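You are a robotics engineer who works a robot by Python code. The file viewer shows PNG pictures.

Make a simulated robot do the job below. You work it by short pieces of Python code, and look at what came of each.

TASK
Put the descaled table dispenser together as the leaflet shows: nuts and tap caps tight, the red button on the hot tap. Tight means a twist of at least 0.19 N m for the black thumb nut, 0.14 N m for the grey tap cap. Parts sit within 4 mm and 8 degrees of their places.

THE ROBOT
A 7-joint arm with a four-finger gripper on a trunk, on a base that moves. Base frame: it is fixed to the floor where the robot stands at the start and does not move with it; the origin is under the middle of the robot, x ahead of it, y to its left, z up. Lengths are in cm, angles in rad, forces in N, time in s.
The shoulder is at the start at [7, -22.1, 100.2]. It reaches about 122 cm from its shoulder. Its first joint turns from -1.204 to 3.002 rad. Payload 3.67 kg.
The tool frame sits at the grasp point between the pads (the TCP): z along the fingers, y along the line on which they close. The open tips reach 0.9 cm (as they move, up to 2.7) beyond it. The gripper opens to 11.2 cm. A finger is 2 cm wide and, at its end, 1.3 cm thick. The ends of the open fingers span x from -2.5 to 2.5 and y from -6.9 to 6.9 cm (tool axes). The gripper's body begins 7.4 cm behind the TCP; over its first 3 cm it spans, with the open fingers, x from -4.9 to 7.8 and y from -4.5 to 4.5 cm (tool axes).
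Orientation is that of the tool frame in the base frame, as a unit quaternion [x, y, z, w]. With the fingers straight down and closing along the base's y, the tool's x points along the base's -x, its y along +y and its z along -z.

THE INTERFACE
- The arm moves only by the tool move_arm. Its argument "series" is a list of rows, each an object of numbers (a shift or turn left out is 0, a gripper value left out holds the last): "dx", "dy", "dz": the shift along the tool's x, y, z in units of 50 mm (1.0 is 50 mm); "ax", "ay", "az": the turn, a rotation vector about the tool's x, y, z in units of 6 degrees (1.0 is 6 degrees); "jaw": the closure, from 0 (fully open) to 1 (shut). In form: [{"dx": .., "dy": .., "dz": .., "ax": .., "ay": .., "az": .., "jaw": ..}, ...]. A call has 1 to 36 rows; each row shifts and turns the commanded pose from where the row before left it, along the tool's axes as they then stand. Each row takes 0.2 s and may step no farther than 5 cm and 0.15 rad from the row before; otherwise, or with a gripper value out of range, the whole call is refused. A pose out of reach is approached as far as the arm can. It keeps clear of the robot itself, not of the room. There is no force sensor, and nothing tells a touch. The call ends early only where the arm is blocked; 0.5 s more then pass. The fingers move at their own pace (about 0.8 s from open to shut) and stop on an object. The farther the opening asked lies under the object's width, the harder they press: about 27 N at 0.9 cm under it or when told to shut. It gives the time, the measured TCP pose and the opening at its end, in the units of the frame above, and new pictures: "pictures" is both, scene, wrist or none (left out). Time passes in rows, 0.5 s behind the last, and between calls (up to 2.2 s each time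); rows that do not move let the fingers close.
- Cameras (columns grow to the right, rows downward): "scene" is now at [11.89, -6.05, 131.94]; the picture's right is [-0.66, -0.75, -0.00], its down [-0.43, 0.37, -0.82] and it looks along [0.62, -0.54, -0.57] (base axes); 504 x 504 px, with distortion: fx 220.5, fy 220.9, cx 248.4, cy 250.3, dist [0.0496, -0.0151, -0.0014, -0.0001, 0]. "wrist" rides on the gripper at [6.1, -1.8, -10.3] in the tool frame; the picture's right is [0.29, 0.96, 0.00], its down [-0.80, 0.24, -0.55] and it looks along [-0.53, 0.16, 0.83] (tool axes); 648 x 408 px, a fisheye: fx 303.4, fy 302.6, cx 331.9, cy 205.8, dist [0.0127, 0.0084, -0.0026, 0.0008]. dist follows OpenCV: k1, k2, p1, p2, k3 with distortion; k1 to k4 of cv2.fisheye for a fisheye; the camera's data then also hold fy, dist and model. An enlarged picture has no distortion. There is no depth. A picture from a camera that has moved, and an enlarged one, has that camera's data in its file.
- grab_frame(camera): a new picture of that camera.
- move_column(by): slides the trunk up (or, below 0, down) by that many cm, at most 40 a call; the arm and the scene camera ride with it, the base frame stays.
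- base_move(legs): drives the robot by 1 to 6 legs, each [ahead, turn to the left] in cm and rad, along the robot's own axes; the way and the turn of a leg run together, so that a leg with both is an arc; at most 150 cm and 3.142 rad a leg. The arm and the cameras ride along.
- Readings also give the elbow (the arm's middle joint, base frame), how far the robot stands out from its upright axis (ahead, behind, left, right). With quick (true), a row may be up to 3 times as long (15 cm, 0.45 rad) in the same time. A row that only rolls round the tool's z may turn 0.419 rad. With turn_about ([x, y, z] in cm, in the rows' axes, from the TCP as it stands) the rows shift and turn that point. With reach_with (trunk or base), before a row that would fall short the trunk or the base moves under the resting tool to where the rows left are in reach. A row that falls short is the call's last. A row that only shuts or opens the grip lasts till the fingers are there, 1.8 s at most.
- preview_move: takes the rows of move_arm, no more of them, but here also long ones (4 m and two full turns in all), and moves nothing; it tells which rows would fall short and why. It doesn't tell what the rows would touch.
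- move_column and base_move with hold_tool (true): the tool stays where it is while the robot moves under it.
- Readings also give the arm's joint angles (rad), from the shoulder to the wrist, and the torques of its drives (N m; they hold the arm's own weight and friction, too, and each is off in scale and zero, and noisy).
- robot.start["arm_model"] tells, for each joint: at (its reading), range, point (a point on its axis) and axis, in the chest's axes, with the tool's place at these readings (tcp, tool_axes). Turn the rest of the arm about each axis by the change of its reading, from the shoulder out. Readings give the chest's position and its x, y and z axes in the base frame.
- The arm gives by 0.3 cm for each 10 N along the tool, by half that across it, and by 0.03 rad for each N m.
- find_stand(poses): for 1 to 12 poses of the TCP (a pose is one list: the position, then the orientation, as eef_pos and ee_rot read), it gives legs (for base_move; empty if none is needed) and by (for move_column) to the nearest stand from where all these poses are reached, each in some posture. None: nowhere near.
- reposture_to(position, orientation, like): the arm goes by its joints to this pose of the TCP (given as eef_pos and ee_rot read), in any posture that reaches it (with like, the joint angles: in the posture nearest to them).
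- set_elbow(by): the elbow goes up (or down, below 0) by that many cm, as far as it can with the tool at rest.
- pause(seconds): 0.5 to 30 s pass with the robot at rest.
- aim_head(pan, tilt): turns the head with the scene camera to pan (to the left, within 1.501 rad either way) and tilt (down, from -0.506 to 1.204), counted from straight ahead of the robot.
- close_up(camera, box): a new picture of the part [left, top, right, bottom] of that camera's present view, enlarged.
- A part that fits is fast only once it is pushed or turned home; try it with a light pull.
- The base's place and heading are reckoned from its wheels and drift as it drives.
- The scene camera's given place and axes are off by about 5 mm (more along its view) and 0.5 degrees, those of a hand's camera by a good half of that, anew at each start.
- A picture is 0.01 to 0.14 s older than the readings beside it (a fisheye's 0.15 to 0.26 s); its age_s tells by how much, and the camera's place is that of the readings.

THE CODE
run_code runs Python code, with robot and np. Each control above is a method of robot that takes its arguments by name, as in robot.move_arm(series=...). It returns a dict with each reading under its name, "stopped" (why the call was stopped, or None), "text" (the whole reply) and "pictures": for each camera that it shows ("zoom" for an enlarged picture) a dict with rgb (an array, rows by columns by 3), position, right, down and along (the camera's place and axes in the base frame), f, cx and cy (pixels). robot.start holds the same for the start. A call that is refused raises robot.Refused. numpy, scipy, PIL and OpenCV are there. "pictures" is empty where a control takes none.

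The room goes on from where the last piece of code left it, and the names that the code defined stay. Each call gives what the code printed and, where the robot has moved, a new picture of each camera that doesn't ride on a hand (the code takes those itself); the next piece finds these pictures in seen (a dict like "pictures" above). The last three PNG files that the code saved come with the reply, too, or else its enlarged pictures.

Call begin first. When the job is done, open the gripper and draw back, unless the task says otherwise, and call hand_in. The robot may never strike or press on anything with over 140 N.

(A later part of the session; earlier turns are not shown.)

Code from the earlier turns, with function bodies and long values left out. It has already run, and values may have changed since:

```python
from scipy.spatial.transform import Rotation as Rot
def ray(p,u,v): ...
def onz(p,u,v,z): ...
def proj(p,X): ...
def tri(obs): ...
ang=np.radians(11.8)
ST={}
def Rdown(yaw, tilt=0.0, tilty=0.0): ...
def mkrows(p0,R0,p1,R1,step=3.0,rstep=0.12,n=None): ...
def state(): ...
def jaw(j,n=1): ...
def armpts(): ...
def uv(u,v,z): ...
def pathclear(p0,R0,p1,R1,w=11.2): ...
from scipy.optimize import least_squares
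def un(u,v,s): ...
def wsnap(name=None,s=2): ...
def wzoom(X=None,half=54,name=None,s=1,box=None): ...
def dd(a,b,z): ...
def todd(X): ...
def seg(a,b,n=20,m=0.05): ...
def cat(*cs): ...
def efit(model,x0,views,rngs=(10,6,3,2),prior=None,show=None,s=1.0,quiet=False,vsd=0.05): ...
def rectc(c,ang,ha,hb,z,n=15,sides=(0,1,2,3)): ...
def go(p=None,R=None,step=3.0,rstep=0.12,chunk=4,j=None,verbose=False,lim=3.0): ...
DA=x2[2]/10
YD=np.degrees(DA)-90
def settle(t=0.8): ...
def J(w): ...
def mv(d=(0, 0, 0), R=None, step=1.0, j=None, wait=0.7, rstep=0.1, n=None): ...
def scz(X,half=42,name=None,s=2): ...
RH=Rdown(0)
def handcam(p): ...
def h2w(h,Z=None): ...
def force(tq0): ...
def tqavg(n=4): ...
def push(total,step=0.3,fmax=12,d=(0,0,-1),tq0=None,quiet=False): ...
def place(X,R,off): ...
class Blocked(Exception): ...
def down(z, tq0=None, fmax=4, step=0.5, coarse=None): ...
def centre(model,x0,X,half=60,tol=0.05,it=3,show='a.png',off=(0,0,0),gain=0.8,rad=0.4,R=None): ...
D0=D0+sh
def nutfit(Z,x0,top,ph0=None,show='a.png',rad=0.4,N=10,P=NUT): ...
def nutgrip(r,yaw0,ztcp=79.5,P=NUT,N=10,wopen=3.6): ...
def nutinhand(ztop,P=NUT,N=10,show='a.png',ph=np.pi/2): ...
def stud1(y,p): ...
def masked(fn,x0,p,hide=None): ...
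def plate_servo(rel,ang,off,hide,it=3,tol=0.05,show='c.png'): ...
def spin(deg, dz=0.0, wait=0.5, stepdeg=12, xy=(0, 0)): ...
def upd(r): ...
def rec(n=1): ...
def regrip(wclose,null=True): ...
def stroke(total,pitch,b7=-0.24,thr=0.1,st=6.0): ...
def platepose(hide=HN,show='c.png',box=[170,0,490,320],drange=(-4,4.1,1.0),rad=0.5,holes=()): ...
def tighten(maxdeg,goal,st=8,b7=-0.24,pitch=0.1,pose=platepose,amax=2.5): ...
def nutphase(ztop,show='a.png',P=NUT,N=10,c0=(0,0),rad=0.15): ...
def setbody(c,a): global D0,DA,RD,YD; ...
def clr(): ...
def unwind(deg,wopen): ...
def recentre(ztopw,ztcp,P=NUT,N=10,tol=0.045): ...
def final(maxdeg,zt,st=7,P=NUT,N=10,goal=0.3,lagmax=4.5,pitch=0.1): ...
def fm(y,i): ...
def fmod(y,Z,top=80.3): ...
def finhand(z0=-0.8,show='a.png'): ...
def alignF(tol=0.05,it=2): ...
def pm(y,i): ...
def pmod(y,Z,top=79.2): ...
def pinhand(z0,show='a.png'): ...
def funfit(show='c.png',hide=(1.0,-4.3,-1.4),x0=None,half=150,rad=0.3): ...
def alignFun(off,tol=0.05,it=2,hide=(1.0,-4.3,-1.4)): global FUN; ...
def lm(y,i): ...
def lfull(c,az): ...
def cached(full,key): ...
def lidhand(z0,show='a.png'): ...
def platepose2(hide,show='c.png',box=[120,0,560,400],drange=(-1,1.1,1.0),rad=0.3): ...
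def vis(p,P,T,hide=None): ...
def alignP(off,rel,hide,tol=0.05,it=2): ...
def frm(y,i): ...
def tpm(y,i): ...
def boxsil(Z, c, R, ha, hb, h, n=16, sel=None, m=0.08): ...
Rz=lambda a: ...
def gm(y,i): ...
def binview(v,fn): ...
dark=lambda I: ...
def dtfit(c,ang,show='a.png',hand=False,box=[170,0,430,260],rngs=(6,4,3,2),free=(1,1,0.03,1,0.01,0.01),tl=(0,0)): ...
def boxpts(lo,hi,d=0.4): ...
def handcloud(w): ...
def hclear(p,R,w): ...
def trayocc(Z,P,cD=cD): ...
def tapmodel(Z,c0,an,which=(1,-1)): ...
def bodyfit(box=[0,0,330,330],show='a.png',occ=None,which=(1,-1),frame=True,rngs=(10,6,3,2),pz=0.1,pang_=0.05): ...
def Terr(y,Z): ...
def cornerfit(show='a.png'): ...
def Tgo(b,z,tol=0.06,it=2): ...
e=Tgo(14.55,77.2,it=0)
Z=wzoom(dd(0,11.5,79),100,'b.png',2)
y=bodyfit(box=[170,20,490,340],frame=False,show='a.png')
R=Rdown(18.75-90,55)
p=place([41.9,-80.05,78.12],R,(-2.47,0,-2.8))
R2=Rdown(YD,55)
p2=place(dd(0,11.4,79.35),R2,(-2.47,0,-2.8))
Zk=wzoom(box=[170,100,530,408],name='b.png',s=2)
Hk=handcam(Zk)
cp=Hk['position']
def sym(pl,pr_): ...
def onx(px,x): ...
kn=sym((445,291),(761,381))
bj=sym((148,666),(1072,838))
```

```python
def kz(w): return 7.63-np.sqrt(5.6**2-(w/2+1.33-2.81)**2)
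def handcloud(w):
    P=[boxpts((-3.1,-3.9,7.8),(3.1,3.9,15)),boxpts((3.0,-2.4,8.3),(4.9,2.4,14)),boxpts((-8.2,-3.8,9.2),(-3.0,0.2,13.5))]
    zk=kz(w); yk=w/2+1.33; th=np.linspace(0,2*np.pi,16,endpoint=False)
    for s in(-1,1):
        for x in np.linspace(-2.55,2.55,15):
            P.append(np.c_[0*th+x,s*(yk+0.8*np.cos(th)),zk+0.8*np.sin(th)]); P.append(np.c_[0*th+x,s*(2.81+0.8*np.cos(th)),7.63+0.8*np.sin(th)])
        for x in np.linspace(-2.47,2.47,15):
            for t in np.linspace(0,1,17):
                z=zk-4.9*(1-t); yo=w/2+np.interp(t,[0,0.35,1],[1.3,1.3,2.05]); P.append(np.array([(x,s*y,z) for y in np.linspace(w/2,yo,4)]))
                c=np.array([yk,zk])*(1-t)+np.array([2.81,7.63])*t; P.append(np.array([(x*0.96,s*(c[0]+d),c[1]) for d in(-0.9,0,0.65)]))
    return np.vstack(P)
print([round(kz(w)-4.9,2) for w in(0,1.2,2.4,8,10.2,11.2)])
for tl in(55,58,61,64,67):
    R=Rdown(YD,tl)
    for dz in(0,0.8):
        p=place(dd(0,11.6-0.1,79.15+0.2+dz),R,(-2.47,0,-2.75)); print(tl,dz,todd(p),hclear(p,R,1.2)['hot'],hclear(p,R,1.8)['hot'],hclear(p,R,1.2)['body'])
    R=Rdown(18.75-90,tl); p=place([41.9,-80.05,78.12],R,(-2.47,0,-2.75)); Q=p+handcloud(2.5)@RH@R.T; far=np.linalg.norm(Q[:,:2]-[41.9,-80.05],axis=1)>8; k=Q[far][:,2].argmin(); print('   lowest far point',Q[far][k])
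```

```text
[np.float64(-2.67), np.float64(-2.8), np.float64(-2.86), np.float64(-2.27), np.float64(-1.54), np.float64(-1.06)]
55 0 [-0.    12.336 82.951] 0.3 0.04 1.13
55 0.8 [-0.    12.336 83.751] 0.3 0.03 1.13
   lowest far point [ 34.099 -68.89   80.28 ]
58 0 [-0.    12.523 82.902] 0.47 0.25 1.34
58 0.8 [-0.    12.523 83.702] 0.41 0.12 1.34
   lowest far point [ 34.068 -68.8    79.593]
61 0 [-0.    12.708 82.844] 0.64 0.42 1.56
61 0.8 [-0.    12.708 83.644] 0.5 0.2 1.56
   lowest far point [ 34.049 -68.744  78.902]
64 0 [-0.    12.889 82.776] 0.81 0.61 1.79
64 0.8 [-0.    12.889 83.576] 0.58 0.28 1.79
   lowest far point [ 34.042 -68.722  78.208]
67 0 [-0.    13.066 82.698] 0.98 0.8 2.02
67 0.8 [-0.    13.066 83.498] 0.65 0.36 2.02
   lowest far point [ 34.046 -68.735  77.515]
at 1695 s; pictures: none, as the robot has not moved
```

```python
RG=Rdown(18.75-90,61); CORN=np.array([-2.47,0,-2.77]); lookG=np.array([np.cos(np.radians(18.75-90)),np.sin(np.radians(18.75-90)),0])
pg=place(np.array([41.9,-80.055,78.12])+0.1*lookG,RG,CORN)
go(dd(-26,15,103),Rdown(-72),j=J(3.0)); go(uv(50,-62,98),Rdown(-72,20),verbose=True); go(pg+[0,0,10]-4*lookG,RG,verbose=True); go(pg+[0,0,3.5]); settle(); state()
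upd(robot.aim_head(pan=-0.4,tilt=0.65)); W=wsnap('b.png',2); print(clr())
```

```text
   clr 22.7 [26.85, -37.56, 132.76] [ 2.7    0.548  1.056  2.161 -0.801 -1.283  1.447] 92.18
   clr 18.9 [17.99, -39.36, 127.95] [ 2.717  0.742  0.946  2.229 -1.037 -1.304  1.379] 92.22
   clr 16.7 [11.73, -41.02, 121.69] [ 2.681  0.915  0.927  2.253 -1.239 -1.363  1.319] 92.2
   clr 17.4 [3.3, -41.0, 111.79] [ 2.656  1.171  0.887  2.311 -1.618 -1.379  1.239] 92.4
   clr 15.3 [-3.14, -38.1, 100.72] [ 2.676  1.415  0.792  2.304 -1.965 -1.288  1.082] 92.4
   clr 8.0 [-6.83, -34.14, 90.75] [ 2.655  1.63   0.752  2.224 -2.251 -1.087  0.929] 92.4
t 1708.5 p [ 41.58 -79.14  85.25] yaw -71.59 zaxis [ 0.275 -0.829 -0.488] w 3.01 
  q [ 2.578  1.553  0.616  2.162 -2.414 -0.927  1.082] tq [ 19.17 -32.76  18.63  -2.77  -1.     0.86  -0.24] elbow [-5.82, -35.76, 94.58] chest [53.67, 9.53, 93.38]
6.472317982159196
at 1710 s; pictures: scene, b.png
```

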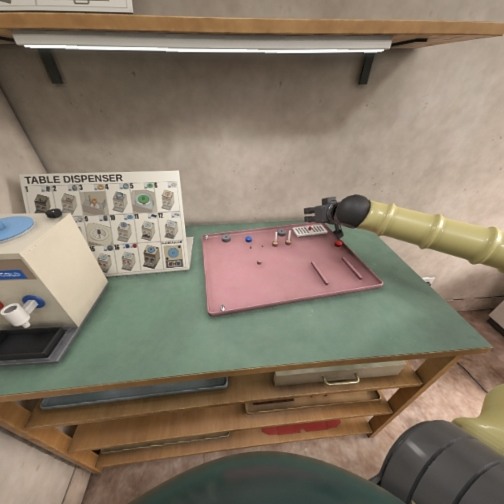

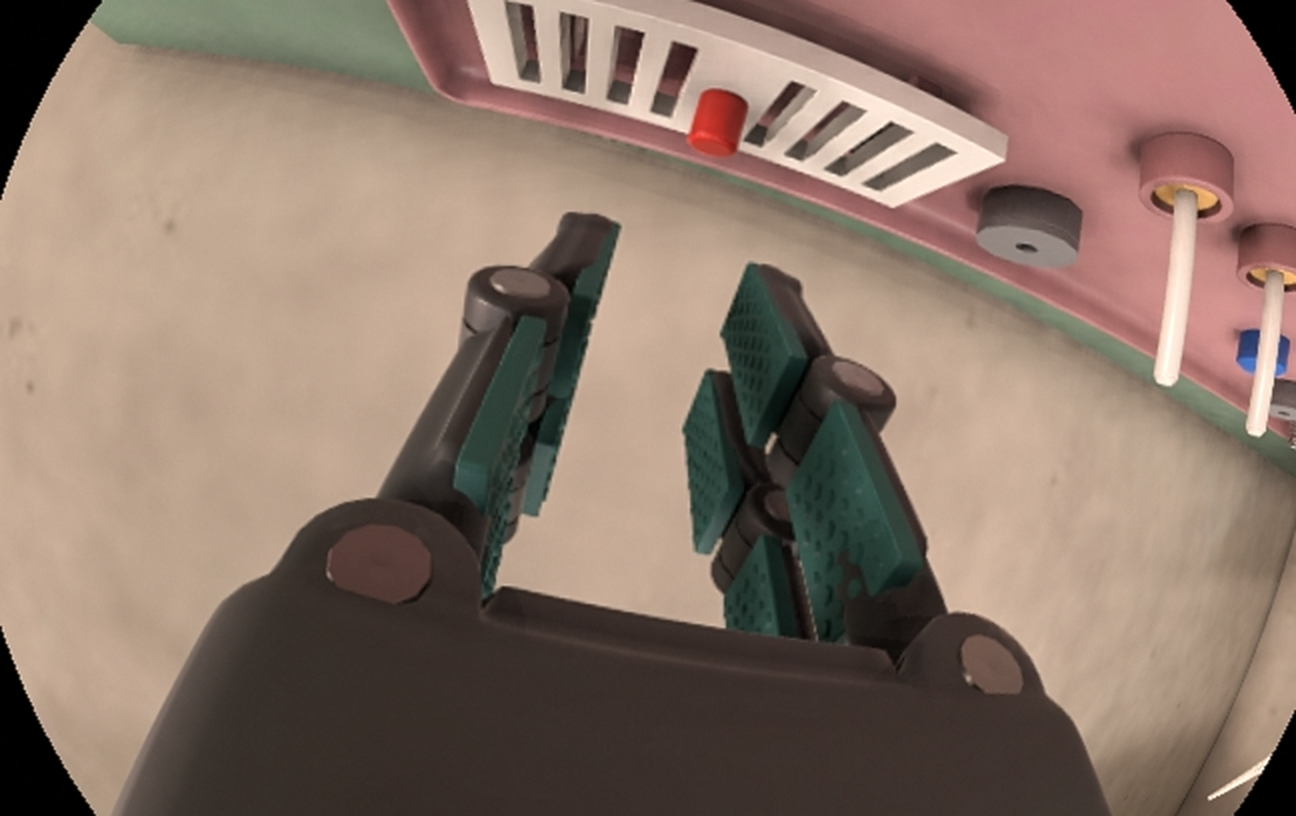

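```python
GR=dict(ha=6.094,hb=2.697,t=0.55,kh=1.25,kr=0.59)
def gmodel(Z,c,R,azv=None):
    A=[rectc([0,0],0,GR['ha'],GR['hb'],0,18),seg([-GR['ha'],GR['hb'],-GR['t']],[GR['ha'],GR['hb'],-GR['t']],18)]
    A+= [seg([s*GR['kr'],0,0.15],[s*GR['kr'],0,1.05],6) for s in(-1,1)]
    P,T=cat(*A); return P@R.T+c,T@R.T
def gfit(c,ang,show='a.png',box=[200,0,540,250],rngs=(10,6,3,2),prior=(1,1,1,1,0.003,0.003),tl=(0,0),occ=None):
    W=wsnap(); Z=wzoom(box=box)
    Rm=lambda y:Rot.from_rotvec([y[4]/10,y[5]/10,0]).as_matrix()@Rz(y[3]/10)
    y0=np.array([*c,np.radians(ang)*10,*np.radians(tl)*10]); P,T=gmodel(Z,y0[:3],Rm(y0)); ok=vis(Z,P,T)
    a=proj(W,P); ok&=(a[:,1]>3)
    if occ: ok&=occ(Z,P)
    y=efit(lambda y,i:tuple(q[ok] for q in gmodel(Z,y[:3],Rm(y))),y0,[Z],rngs,prior=prior,show=show); ST['Z']=Z
    return y[:3],Rm(y)
def gerr(c,R,h=0.2):
    Z=ST['Z']; ang=np.degrees(np.arctan2(R[1,0],R[0,0])); e=c+[0,0,h]+0.1*lookG-h2w(CORN,Z); hy=Z['TR'][:,1]
    print('grille',c,'ang %.2f'%ang,'hand y ang %.2f roll %.2f'%(np.degrees(np.arctan2(hy[1],hy[0])),np.degrees(hy[2])),'err',e); return e,ang
cg,Rg_=gfit([41.9,-80.055,77.92],18.75); e,ang=gerr(cg,Rg_)
mv(e+[0,0,1.5],Rdown(ang-90,61),step=0.6); cg,Rg_=gfit(cg,ang,show='b.png',box=[170,0,540,300]); e,ang=gerr(cg,Rg_)
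```

```text
Traceback (most recent call last):
  File "code160", line 17, in <module>
    cg,Rg_=gfit([41.9,-80.055,77.92],18.75); e,ang=gerr(cg,Rg_)
           ~~~~^^^^^^^^^^^^^^^^^^^^^^^^^^^^
  File "code160", line 10, in gfit
    a=proj(W,P); ok&=(a[:,1]>3)
                 ^^^^^^^^^^^^^^
ValueError: operands could not be broadcast together with shapes (102,) (2,) (102,)
at 1710 s; pictures: 3422_zoom.png
```

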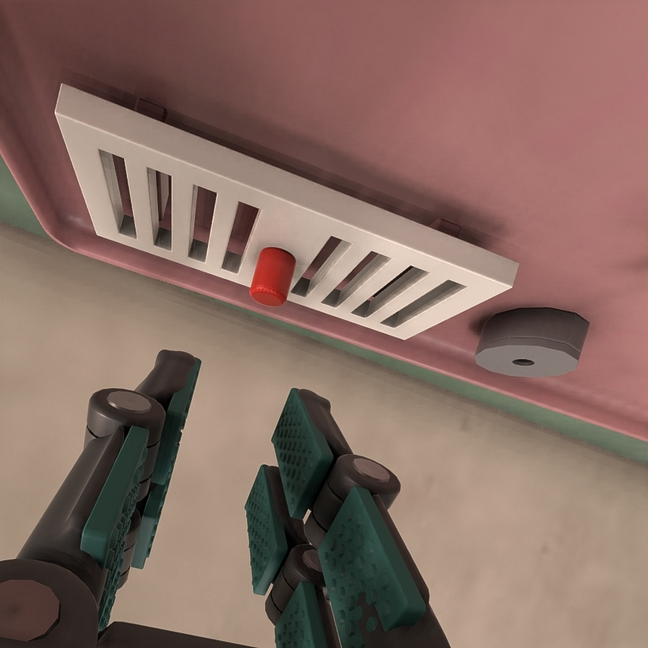

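```python
def gfit(c,ang,show='a.png',box=[200,0,540,250],rngs=(10,6,3,2),prior=(1,1,1,1,0.003,0.003),tl=(0,0),occ=None):
    W=wsnap(); Z=wzoom(box=box)
    Rm=lambda y:Rot.from_rotvec([y[4]/10,y[5]/10,0]).as_matrix()@Rz(y[3]/10)
    y0=np.array([*c,np.radians(ang)*10,*np.radians(tl)*10]); P,T=gmodel(Z,y0[:3],Rm(y0)); ok=vis(Z,P,T)
    if occ: ok&=occ(Z,P)
    y=efit(lambda y,i:tuple(q[ok] for q in gmodel(Z,y[:3],Rm(y))),y0,[Z],rngs,prior=prior,show=show); ST['Z']=Z
    return y[:3],Rm(y)
cg,Rg_=gfit([41.9,-80.055,77.92],18.75); e,ang=gerr(cg,Rg_)
mv(e+[0,0,1.5],Rdown(ang-90,61),step=0.6); cg,Rg_=gfit(cg,ang,show='b.png',box=[190,0,530,300]); e,ang=gerr(cg,Rg_)
```

```text
fit [ 41.912 -80.181  77.991   3.264  -0.001   0.   ] n 84 med|r| 0.15 inl 0.99 
grille [ 41.912 -80.181  77.991] ang 18.70 hand y ang 18.37 roll -0.08 err [-0.025 -0.026 -3.505]
fit [ 41.924 -80.056  78.163   3.267  -0.001   0.   ] n 83 med|r| 0.17 inl 1.00 
grille [ 41.924 -80.056  78.163] ang 18.72 hand y ang 18.88 roll 0.38 err [ 0.001 -0.101 -1.438]
at 1712 s; pictures: scene, a.png, b.png
```

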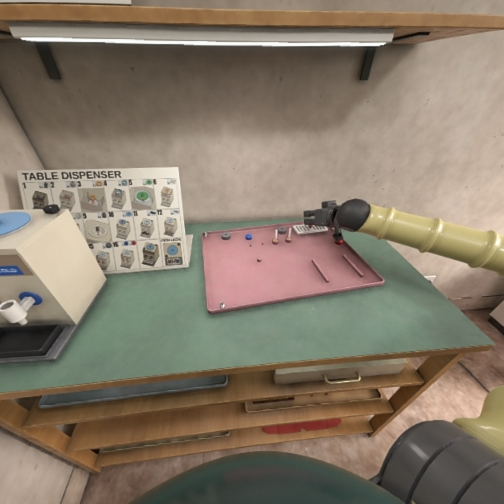

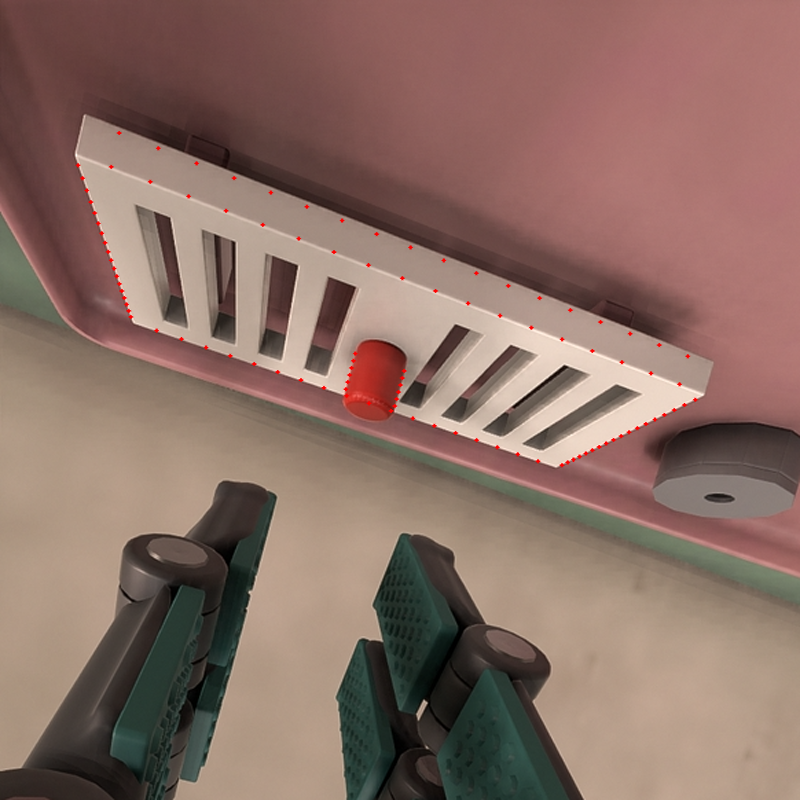

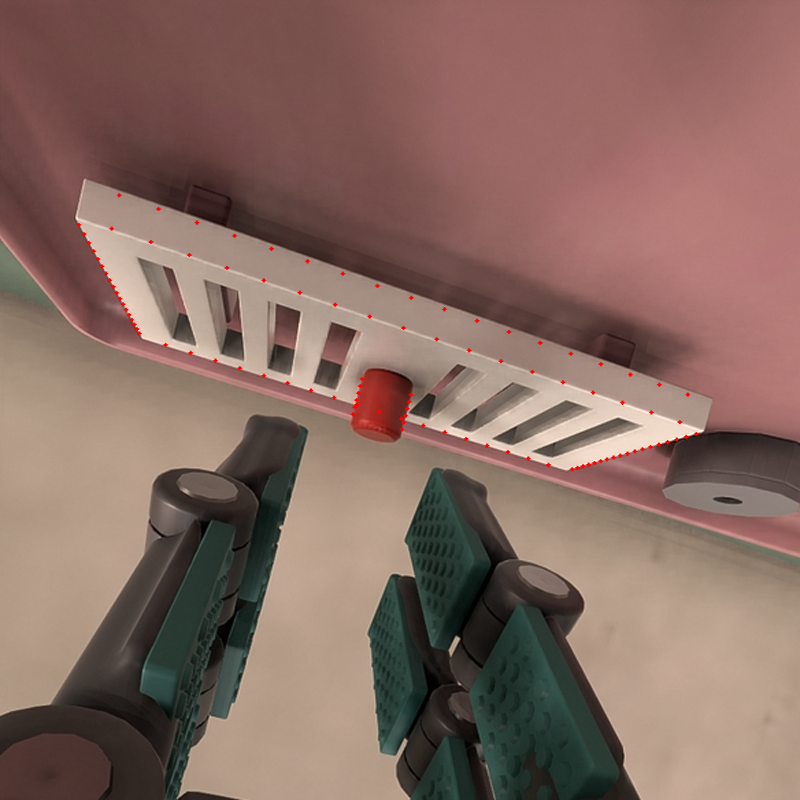

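```python
GR['t']=0.6
mv([e[0],e[1],-0.5]); tq0=down(ST['p'][2]-0.9,step=0.3,fmax=3); cg,Rg_=gfit(cg,ang,show=None,box=[190,0,530,320]); e,ang=gerr(cg,Rg_)
if np.linalg.norm(e)>0.1: mv(0.8*e); cg,Rg_=gfit(cg,ang,show=None,box=[190,0,530,320]); e,ang=gerr(cg,Rg_)
jaw(J(1.6)); settle(0.5); jaw(J(1.2)); jaw(1); settle(0.7); print(ST['w'],force(tq0)[:3])
cg,Rg_=gfit(cg,ang,show='a.png',box=[190,0,530,320],prior=(1,1,1,1,.3,.3)); e,ang=gerr(cg,Rg_)
def tohand(c,R,Z): return RH@Z['TR'].T@(c-Z['TP']),RH@Z['TR'].T@R
def fromhand(ch,Rh,p=None,R=None):
    p=ST['p'] if p is None else p; R=ST['R'] if R is None else R; return p+R@RH.T@ch,R@RH.T@Rh
GH=tohand(cg,Rg_,ST['Z']); mv([0,0,2.5],step=0.5)
def ghand(show='b.png'):
    global GH
    W=wsnap(); Z=wzoom(box=[190,0,530,320]); Hc=handcam(Z); c0,R0=GH
    Rm=lambda y:R0@Rot.from_rotvec(y[3:]/10).as_matrix()
    P,T=gmodel(Z,c0,R0); ok=vis(Z,np.array([h2w(p,Z) for p in P]),T)
    y=efit(lambda y,i:tuple(q[ok] for q in gmodel(Z,y[:3],Rm(y))),[*c0,0,0,0],[Hc],(6,4,3,2),prior=(1,1,1,.5,.5,.5),show=show)
    print('grille in hand',y[:3],'moved',y[:3]-c0,'turned',np.degrees(y[3:]/10)); GH=(y[:3],Rm(y))
ghand()
```

```text
fit [ 41.927 -80.098  78.008   3.268  -0.     -0.   ] n 92 med|r| 0.18 inl 0.99 
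grille [ 41.927 -80.098  78.008] ang 18.73 hand y ang 19.00 roll 0.41 err [0.025 0.046 0.082]
1.2 [-0.986  1.568 -2.078]
fit [ 41.796 -80.025  78.12    3.319  -0.015   0.009] n 81 med|r| 0.27 inl 1.00 
grille [ 41.796 -80.025  78.12 ] ang 19.02 hand y ang 18.95 roll 0.34 err [-0.042  0.122  0.104]
fit [-2.668  0.005 -2.607 -0.015  0.002  0.009] n 81 med|r| 0.23 inl 0.99 
grille in hand [-2.668  0.005 -2.607] moved [-0.004  0.006  0.008] turned [-0.084  0.011  0.051]
at 1722 s; pictures: scene, a.png, b.png
```

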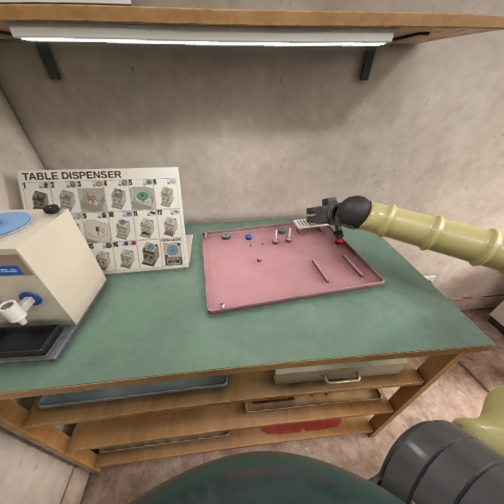

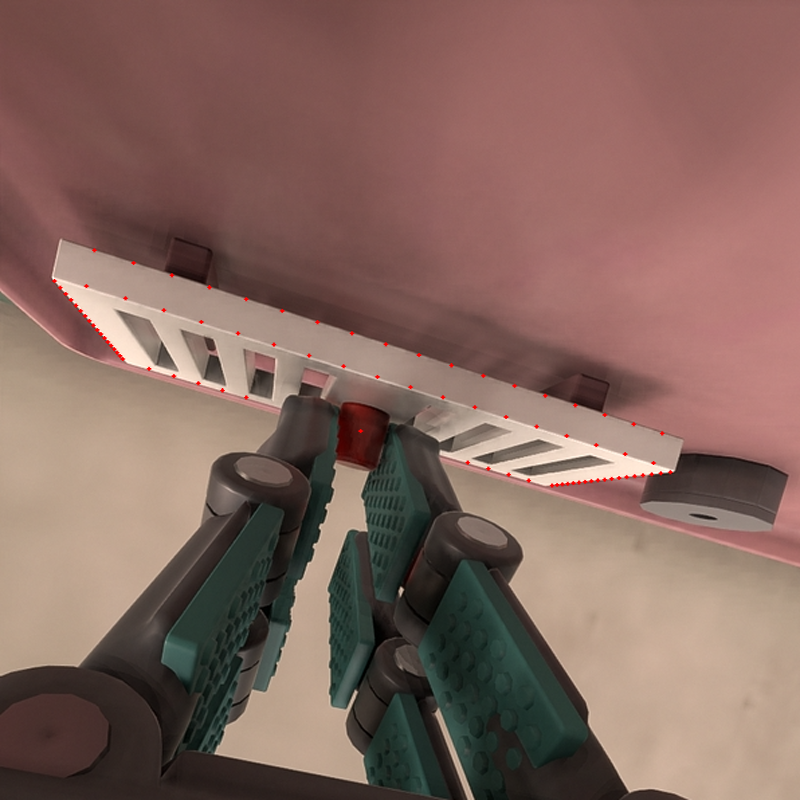

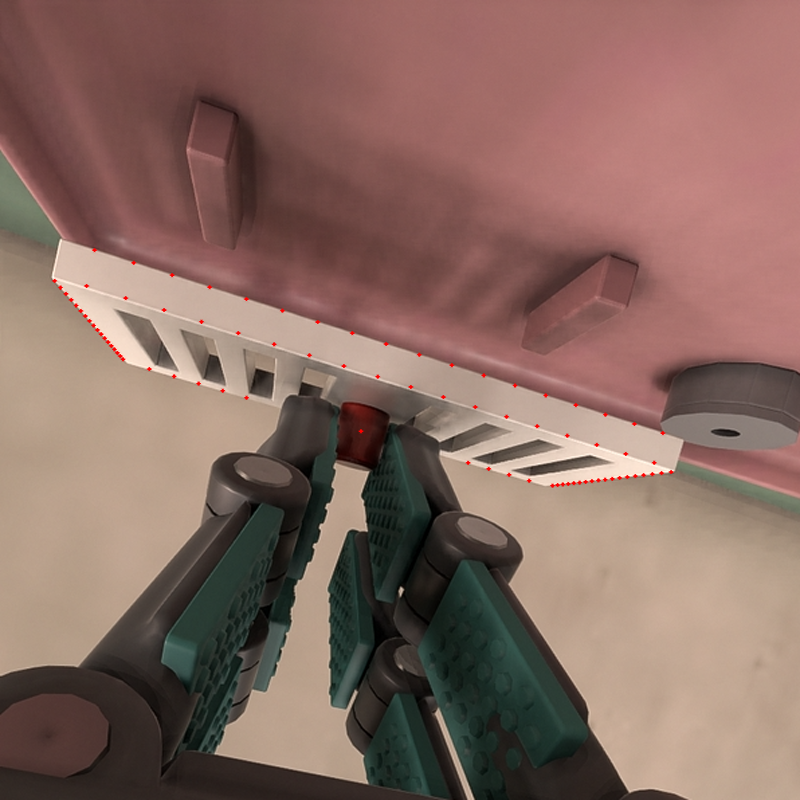

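```python
def handfor(c,Rw,H):
    # tool pose that puts the held part (pose H in the hand) at c,Rw
    R=Rw@H[1].T@RH; return c-R@RH.T@H[0],R
go(ST['p']+[0,0,12]); pG,RGd=handfor(dd(-0.07,11.6,79.2),Rz(DA+np.radians(0.3)),GH); print(todd(pG),hclear(pG,RGd,1.2))
go(uv(60,-56,99),RGd,verbose=True); go(dd(-24,24,97),verbose=True); go(dd(0,24,92),verbose=True); go(pG+Rz(DA)@[0,6,1.5]); settle(); state()
upd(robot.aim_head(pan=0.55,tilt=0.5)); ghand('a.png'); W=wsnap('b.png',2); print(clr())
```

```text
[-0.105 12.6   82.793] {'hot': 0.71, 'cold': 0.53, 'body': 1.45, 'nut': 13.79, 'lid': 14.68, 'zmin': 79.27}
   clr 15.0 [-3.1, -38.74, 101.36] [ 2.578  1.412  0.862  2.321 -2.246 -1.211  1.216] 93.0
   clr 19.0 [2.89, -42.35, 109.49] [ 2.567  1.197  0.916  2.463 -2.213 -1.382  1.538] 92.49
time: 1727.5
eef_pos: [60.39, -55.25, 98.17]
ee_rot: [0.538, 0.673, -0.315, 0.399]
gripper_width: 1.2
joint angles: [2.566, 1.019, 0.97, 2.51, -2.126, -1.475, 1.74]
joint torques: [22.81, -18.56, 12.85, -10.59, -1.41, -0.14, -0.22]
elbow: [9.04, -43.83, 116.33]
out of reach, approached as far as the arm can: row 3 (row 3: joint 4 at its end (1 is at the shoulder); short by 1.7 cm and 0.0 rad)
joints allow a turn about the tool's z of: [1.396, -4.887]
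trunk travel left (down, up): [-37.1, 46.9]
robot x, y, heading: [53.59, 9.66, -1.065]
stands out: [63.9, 28.0, 30.0, 73.7]
chest position: [53.73, 9.6, 92.49]
chest axes: [[0.484, -0.875, -0.0001], [0.875, 0.484, 0.0001], [0.0, -0.0001, 1.0]]
head pan, tilt: [-0.4, 0.649]
Traceback (most recent call last):
  File "code163", line 5, in <module>
    go(uv(60,-56,99),RGd,verbose=True); go(dd(-24,24,97),verbose=True); go(dd(0,24,92),verbose=True); go(pG+Rz(DA)@[0,6,1.5]); settle(); state()
    ~~^^^^^^^^^^^^^^^^^^^^^^^^^^^^^^^^
  File "code32", line 13, in go
    if 'short' in r['text'] or np.linalg.norm(exp-ST['p'])>1.0: print(r['text']); raise RuntimeError('fell short')
                                                                                  ^^^^^^^^^^^^^^^^^^^^^^^^^^^^^^^^
RuntimeError: fell short
at 1728 s; pictures: scene
```

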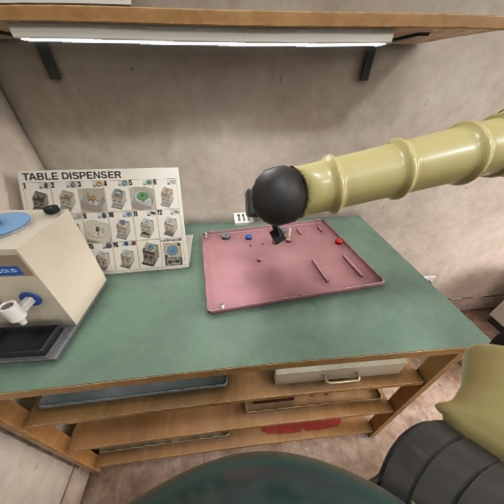

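```python
settle(); state(); Pj,t_=armpts(); Sh=Pj[1]; Wr=Pj[5]; wl=ST['R'].T@(Wr-ST['p']); print(Sh,Wr,wl,np.linalg.norm(Wr-Sh))
Ry=lambda d:Rz(np.radians(d))@RGd
way=[(np.array([63,-61,98.]),Ry(-10)),(np.array([78,-54,98.]),Ry(-20)),(np.array([87,-32,97.]),Ry(-15)),(dd(-16,24,95),Ry(0)),(dd(0,24,92),RGd),(pG+Rz(DA)@[0,6,1.5],RGd),(pG,RGd)]
p0,R0=ST['p'],ST['R']; rows=[]
for p,R in way:
    ds=[np.linalg.norm(p0+(p-p0)*t+R0@Rot.from_rotvec(Rot.from_matrix(R0.T@R).as_rotvec()*t).as_matrix()@wl-Sh) for t in np.linspace(0,1,6)]
    print(np.round(ds,1),todd(p),pathclear(p0,R0,p,R,9)); rows+=mkrows(p0,R0,p,R,12,0.3); p0,R0=p,R
print(robot.preview_move(series=rows)['text'])
```

```text
t 1728.3 p [ 60.35 -55.26  98.16] yaw -77.27 zaxis [ 0.195 -0.853 -0.485] w 1.2 
  q [ 2.566  1.019  0.969  2.51  -2.126 -1.475  1.74 ] tq [ 22.55 -18.81  12.74 -10.71  -1.46  -0.09  -0.27] elbow [9.04, -43.83, 116.33] chest [53.7, 9.58, 92.49]
[37.739 -7.242 92.498] [ 56.087 -36.352 109.086] [ -0.164   0.069 -22.249] 38.1998658199463
[38.2 39.6 41.  42.5 44.1 45.7] [-50.269 -15.677  98.   ] {'disp': 34.6, 'tap': 40.9, 'leaf': 12.9, 'shelf': 20.4, 'wall': 22.2, 'tray': 9.8}
[45.7 46.8 48.3 50.  52.  54.2] [-34.302 -11.313  98.   ] {'disp': 16.2, 'tap': 24.0, 'leaf': 6.7, 'shelf': 20.4, 'wall': 22.2, 'tray': 9.8}
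[54.2 53.2 52.7 52.5 52.8 53.5] [-21.714   8.85   97.   ] {'disp': 6.6, 'tap': 10.9, 'leaf': 7.3, 'shelf': 21.7, 'wall': 25.1, 'tray': 9.5}
[53.5 52.8 52.2 51.9 51.8 51.8] [-16.  24.  95.] {'disp': 6.5, 'tap': 8.7, 'leaf': 24.6, 'shelf': 34.9, 'wall': 27.5, 'tray': 10.2}
[51.8 54.7 57.7 60.7 63.8 66.8] [-0. 24. 92.] {'disp': 14.4, 'tap': 9.6, 'leaf': 36.1, 'shelf': 47.8, 'wall': 11.5, 'tray': 20.0}
[66.8 66.6 66.4 66.2 66.1 66.1] [-0.105 18.6   84.293] {'disp': 9.0, 'tap': 3.5, 'leaf': 27.9, 'shelf': 49.3, 'wall': 11.5, 'tray': 25.9}
[66.1 66.1 66.2 66.3 66.4 66.6] [-0.105 12.6   82.793] {'disp': 3.0, 'tap': 0.0, 'leaf': 21.8, 'shelf': 48.0, 'wall': 11.8, 'tray': 24.4}
every row is in reach
at 1728 s; pictures: scene
```

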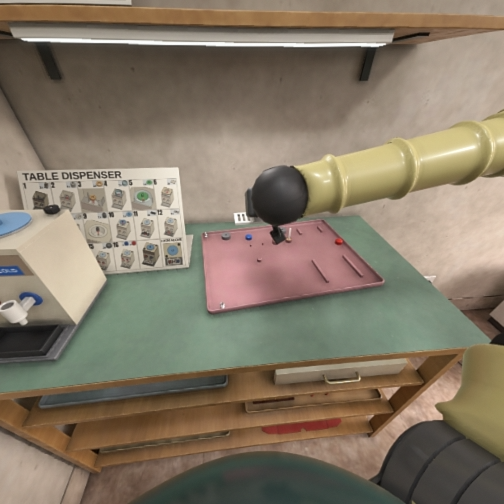

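```python
p0=ST['p'].copy(); mv([1.5,-4,0],step=2); print(ST['p']-p0)
for p,R in way[:-1]: print(go(p,R),ST['q'])
settle(); state(); upd(robot.aim_head(pan=0.55,tilt=0.5)); ghand('a.png'); W=wsnap('b.png',2); print(clr())
```

```text
[ 1.54 -4.1   0.14]
19.239617027006286 [ 2.475  0.867  0.962  2.349 -2.124 -1.587  1.888]
13.908736702318507 [ 2.438  0.405  1.021  2.147 -1.829 -1.705  2.211]
13.465382563082755 [ 2.576  0.019  1.208  2.164 -1.482 -1.684  2.464]
23.839509567460357 [ 2.613 -0.166  1.431  2.208 -1.449 -1.662  2.552]
17.609158733624845 [ 2.18  -0.36   1.518  1.838 -1.77  -2.004  2.389]
13.872735042088529 [ 2.175 -0.36   1.332  1.85  -1.798 -1.838  2.45 ]
t 1742.9 p [106.6  -18.83  84.17] yaw -80.24 zaxis [ 0.151 -0.862 -0.483] w 1.2 
  q [ 2.173 -0.358  1.332  1.85  -1.798 -1.838  2.45 ] tq [30.63 18.99 13.36 -9.72 -0.88 -1.05 -0.26] elbow [75.65, -31.54, 118.45] chest [53.85, 9.64, 92.24]
fit [-2.691  0.04  -2.562  0.004  0.004  0.029] n 74 med|r| 0.23 inl 0.95 
grille in hand [-2.691  0.04  -2.562] moved [-0.023  0.035  0.044] turned [0.023 0.021 0.166]
13.773184688038015
at 1744 s; pictures: scene, a.png, b.png
```

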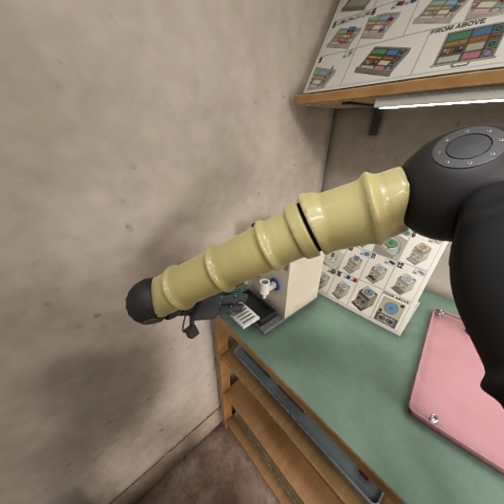

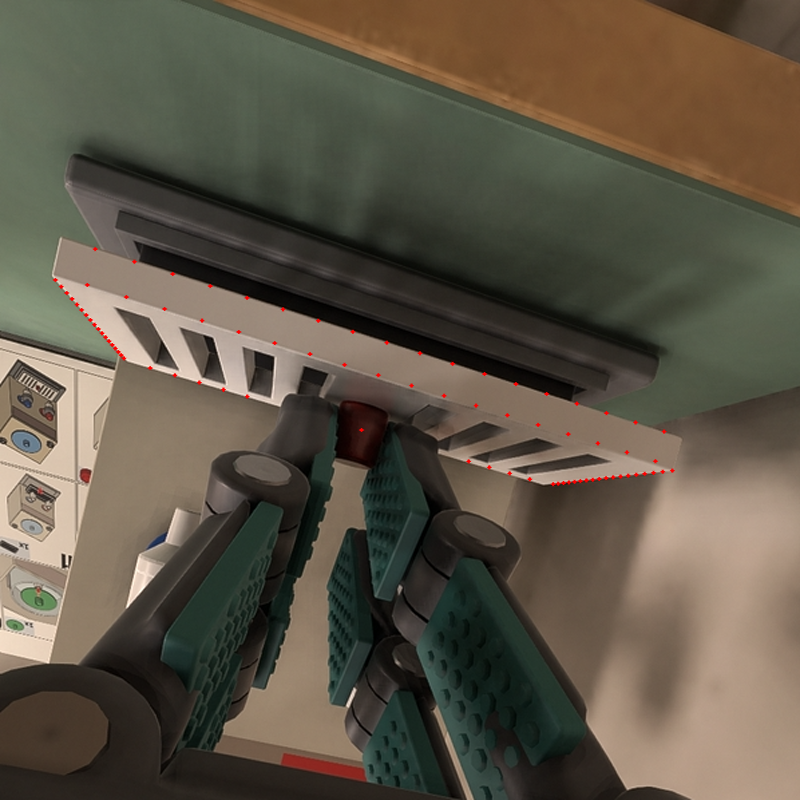

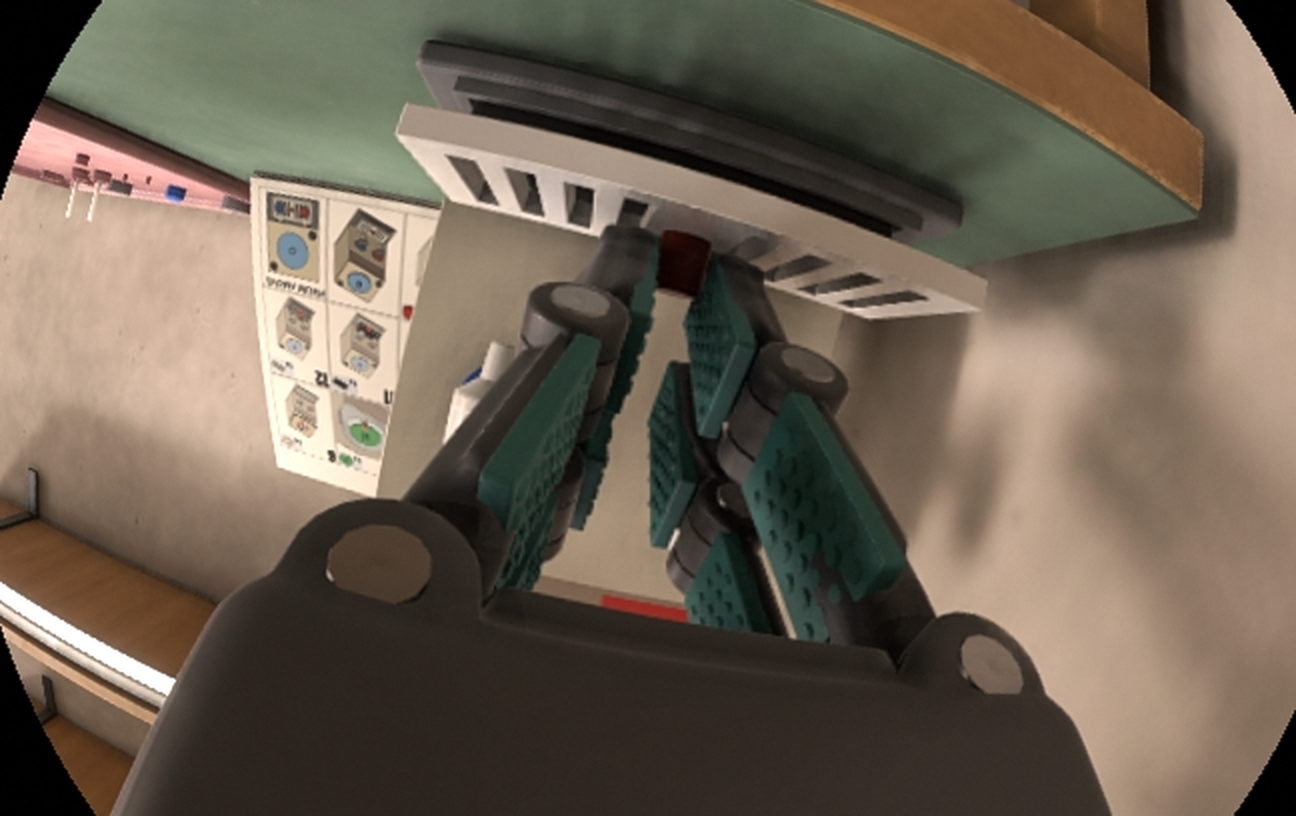

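```python
GH=(np.array([-2.675,0.015,-2.595]),GH[1])
pG,RGd=handfor(dd(-0.07,11.6,79.2),Rz(DA+np.radians(0.3)),GH)
mv(pG+Rz(DA)@[0,2.5,1.1]-ST['p'],RGd); tq0=tqavg(2)
for k in range(3):
    mv(Rz(DA)@[0,-2.5/3,0],wait=0.5); F=force(tq0); print(todd(ST['p']),F[:3].round(1),hclear(ST['p'],ST['R'],1.2))
    if np.linalg.norm(F[:3])>3: break
W=wsnap(); Z=wzoom(box=[170,0,530,300],name='b.png',s=2); Zs=scz(dd(-1,12,80),36,'c.png',2)
```

```text
[-0.092 14.123 83.91 ] [0.2 0.9 0.4] {'hot': 0.99, 'cold': 0.79, 'body': 2.98, 'nut': 14.46, 'lid': 15.07, 'zmin': 80.38}
[-0.1   13.363 83.81 ] [0.3 0.7 0.4] {'hot': 0.79, 'cold': 0.55, 'body': 2.22, 'nut': 13.88, 'lid': 14.8, 'zmin': 80.28}
[-0.107 12.553 83.93 ] [0.5 1.2 0.2] {'hot': 0.6, 'cold': 0.32, 'body': 1.41, 'nut': 13.17, 'lid': 14.09, 'zmin': 80.4}
at 1751 s; pictures: scene, b.png, c.png
```

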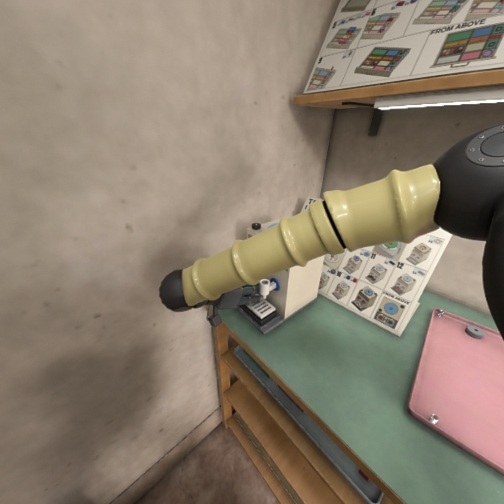

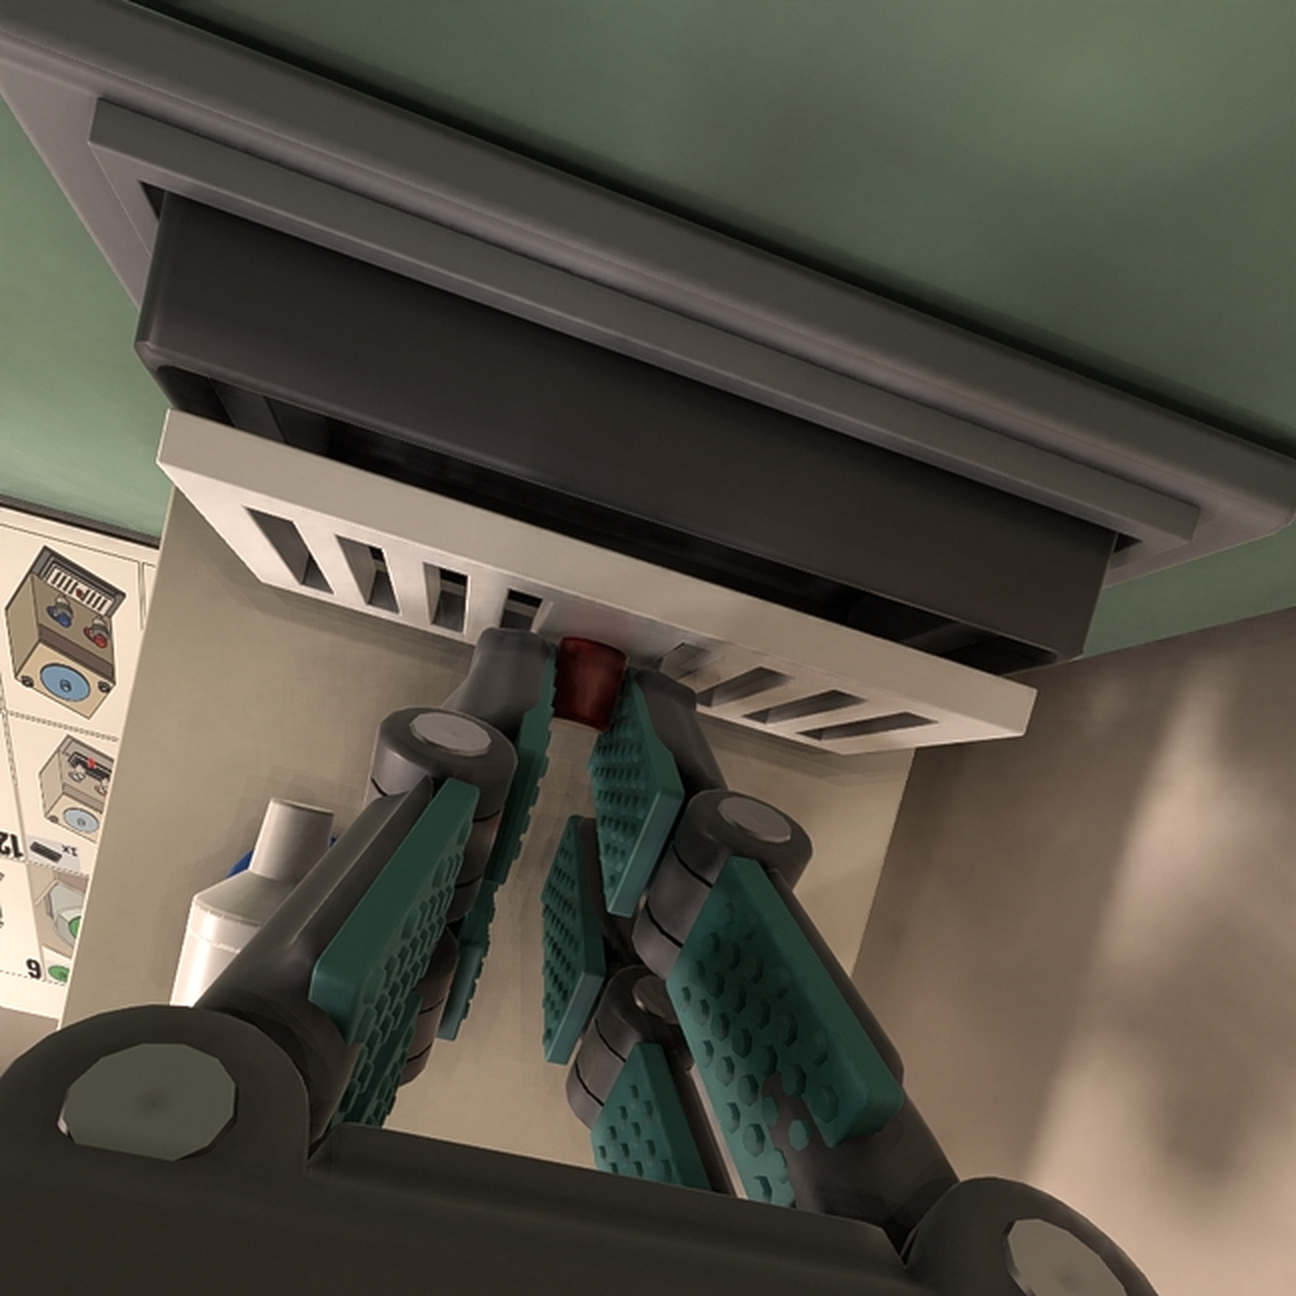

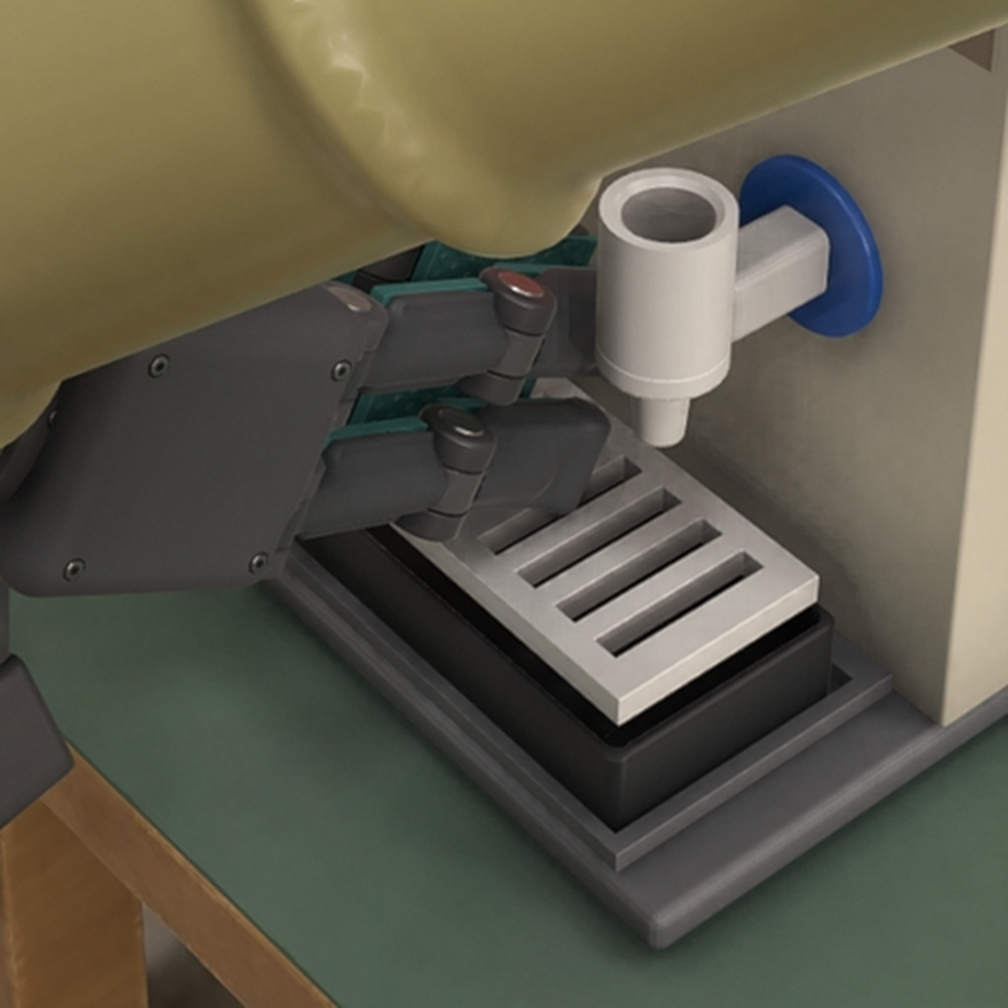

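```python
G1_,r1=tri([(Z,*un(168,408,2)),(Zs,*un(618,726,2))]); F1_,r2=tri([(Z,*un(91,141,2)),(Zs,*un(617,856,2))]); F2_,r3=tri([(Z,*un(138,179,2)),(Zs,*un(617,832,2))]); T1_,r4=tri([(Z,*un(157,368,2)),(Zs,*un(616,742,2))])
print('grille',todd(G1_),r1,'\nframe outer',todd(F1_),r2,'\nframe inner',todd(F2_),r3,'\ntray inner',todd(T1_),r4)
zr=todd(T1_)[2]; zg_=todd(G1_)[2]
print('head: grille corners',todd(onz(Zs,*un(618,726,2),zg_)),todd(onz(Zs,*un(818,601,2),zg_)))
# the two ends as the hand camera sees them, on the plane b = const
def onb(V_,px,b):
    d=ray(V_,*un(*px,2)); o=V_['position']; nb=Rz(DA)[:,1]; return todd(o+d*(b-todd(o)[1])/(d@nb))
cgw,Rgw=fromhand(*GH,Z['TP'],Z['TR']); print('grille by the hand',todd(cgw),np.degrees(Rot.from_matrix(Rz(-DA)@Rgw).as_rotvec()))
bg=todd(cgw)[1]+2.697
print('grille',onb(Z,(168,408),bg),onb(Z,(1037,689),bg))
for bt in(14.3,14.4,14.5): print(bt,'tray inner',onb(Z,(157,368),bt),onb(Z,(1055,660),bt),'outer',onb(Z,(150,265),bt+0.2)[0],onb(Z,(1100,600),bt+0.2)[0])
Zs2=scz(dd(-6,12,79),16,'c.png',2)
```

```text
grille [-6.278 13.867 79.499] [0.062 0.062] 
frame outer [-7.261 14.691 77.306] [0.057 0.057] 
frame inner [-6.869 14.345 77.351] [0.025 0.025] 
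tray inner [-6.394 14.013 79.181] [0.011 0.011]
head: grille corners [-6.342 13.925 79.499] [-6.408  8.412 79.499]
grille by the hand [-0.017 11.612 80.352] [-0.137 -0.248  0.245]
grille [-6.053 14.309 79.705] [ 5.941 14.309 79.768]
14.3 tray inner [-6.264 14.3   79.301] [ 6.093 14.3   79.301] outer -6.4736089898221865 6.353345869492092
14.4 tray inner [-6.221 14.4   79.339] [ 6.018 14.4   79.34 ] outer -6.4282297822858645 6.274633488547748
14.5 tray inner [-6.179 14.5   79.378] [ 5.943 14.5   79.378] outer -6.382850574749542 6.19592110760339
at 1751 s; pictures: c.png
```

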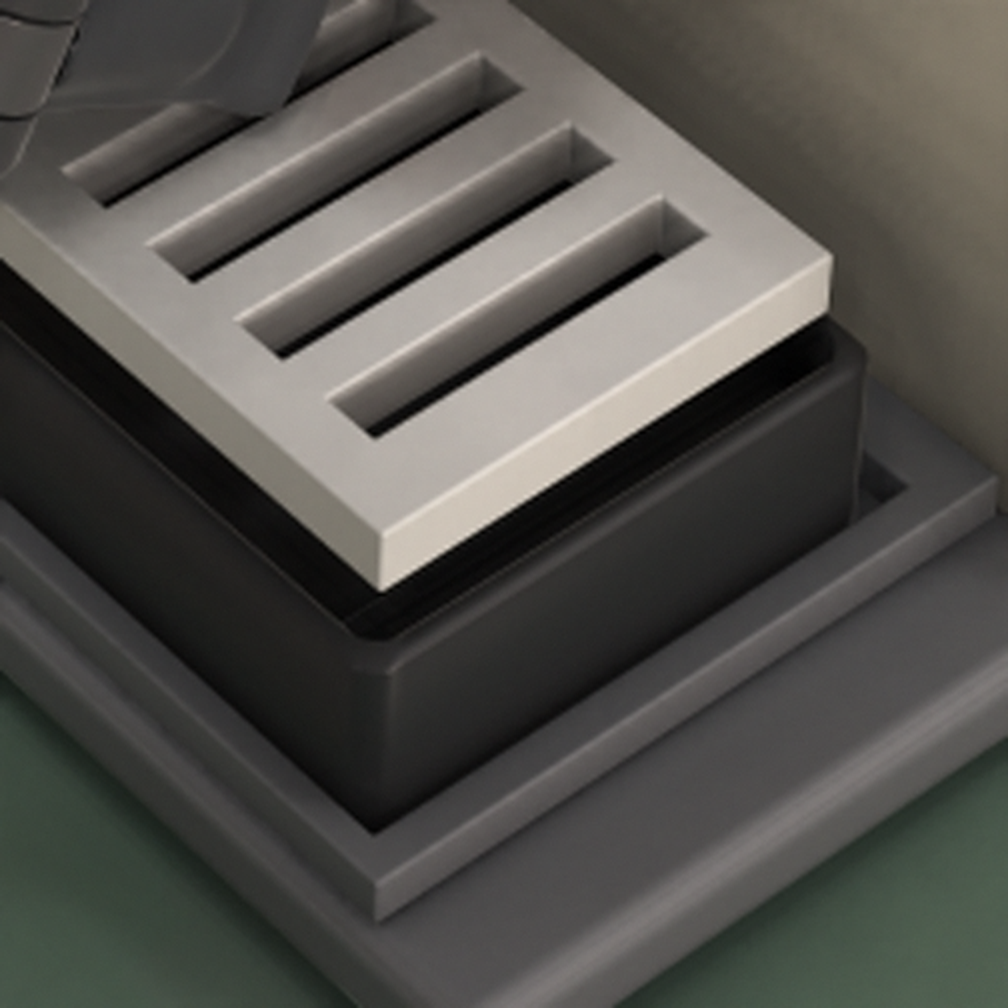

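```python
tq0=tqavg(2); mv(Rz(DA)@[0,0.04,-0.2]); push(1.3,0.15,fmax=2.0,tq0=tq0)
W=wsnap(); Z=wzoom(box=[170,0,530,300],name='b.png',s=2); Zs2=scz(dd(-5,12,79),20,'c.png',2)
```

```text
cmd 0.14 went 0.21 p [107.69 -24.74  83.58] F [ 0.2  0.  -0.1] M [-0.04 -0.03 -0.01] w 1.2
  cmd 0.29 went 0.27 p [107.7  -24.73  83.52] F [-0.1 -0.2  0.1] M [ 0.02 -0.05  0.03] w 1.2
  cmd 0.43 went 0.45 p [107.67 -24.74  83.34] F [-0.2  0.   0. ] M [-0.04 -0.04  0.06] w 1.2
  cmd 0.58 went 0.61 p [107.79 -24.69  83.18] F [0.  0.5 0.1] M [-0.04 -0.01  0.03] w 1.2
  cmd 0.72 went 0.66 p [107.74 -24.61  83.13] F [-0.4  0.2  0. ] M [-0.   -0.08  0.05] w 1.2
  cmd 0.87 went 0.87 p [107.67 -24.6   82.92] F [-0.5  0.3 -2.5] M [ 0.02 -0.14  0.04] w 1.2
at 1759 s; pictures: scene, b.png, c.png
```

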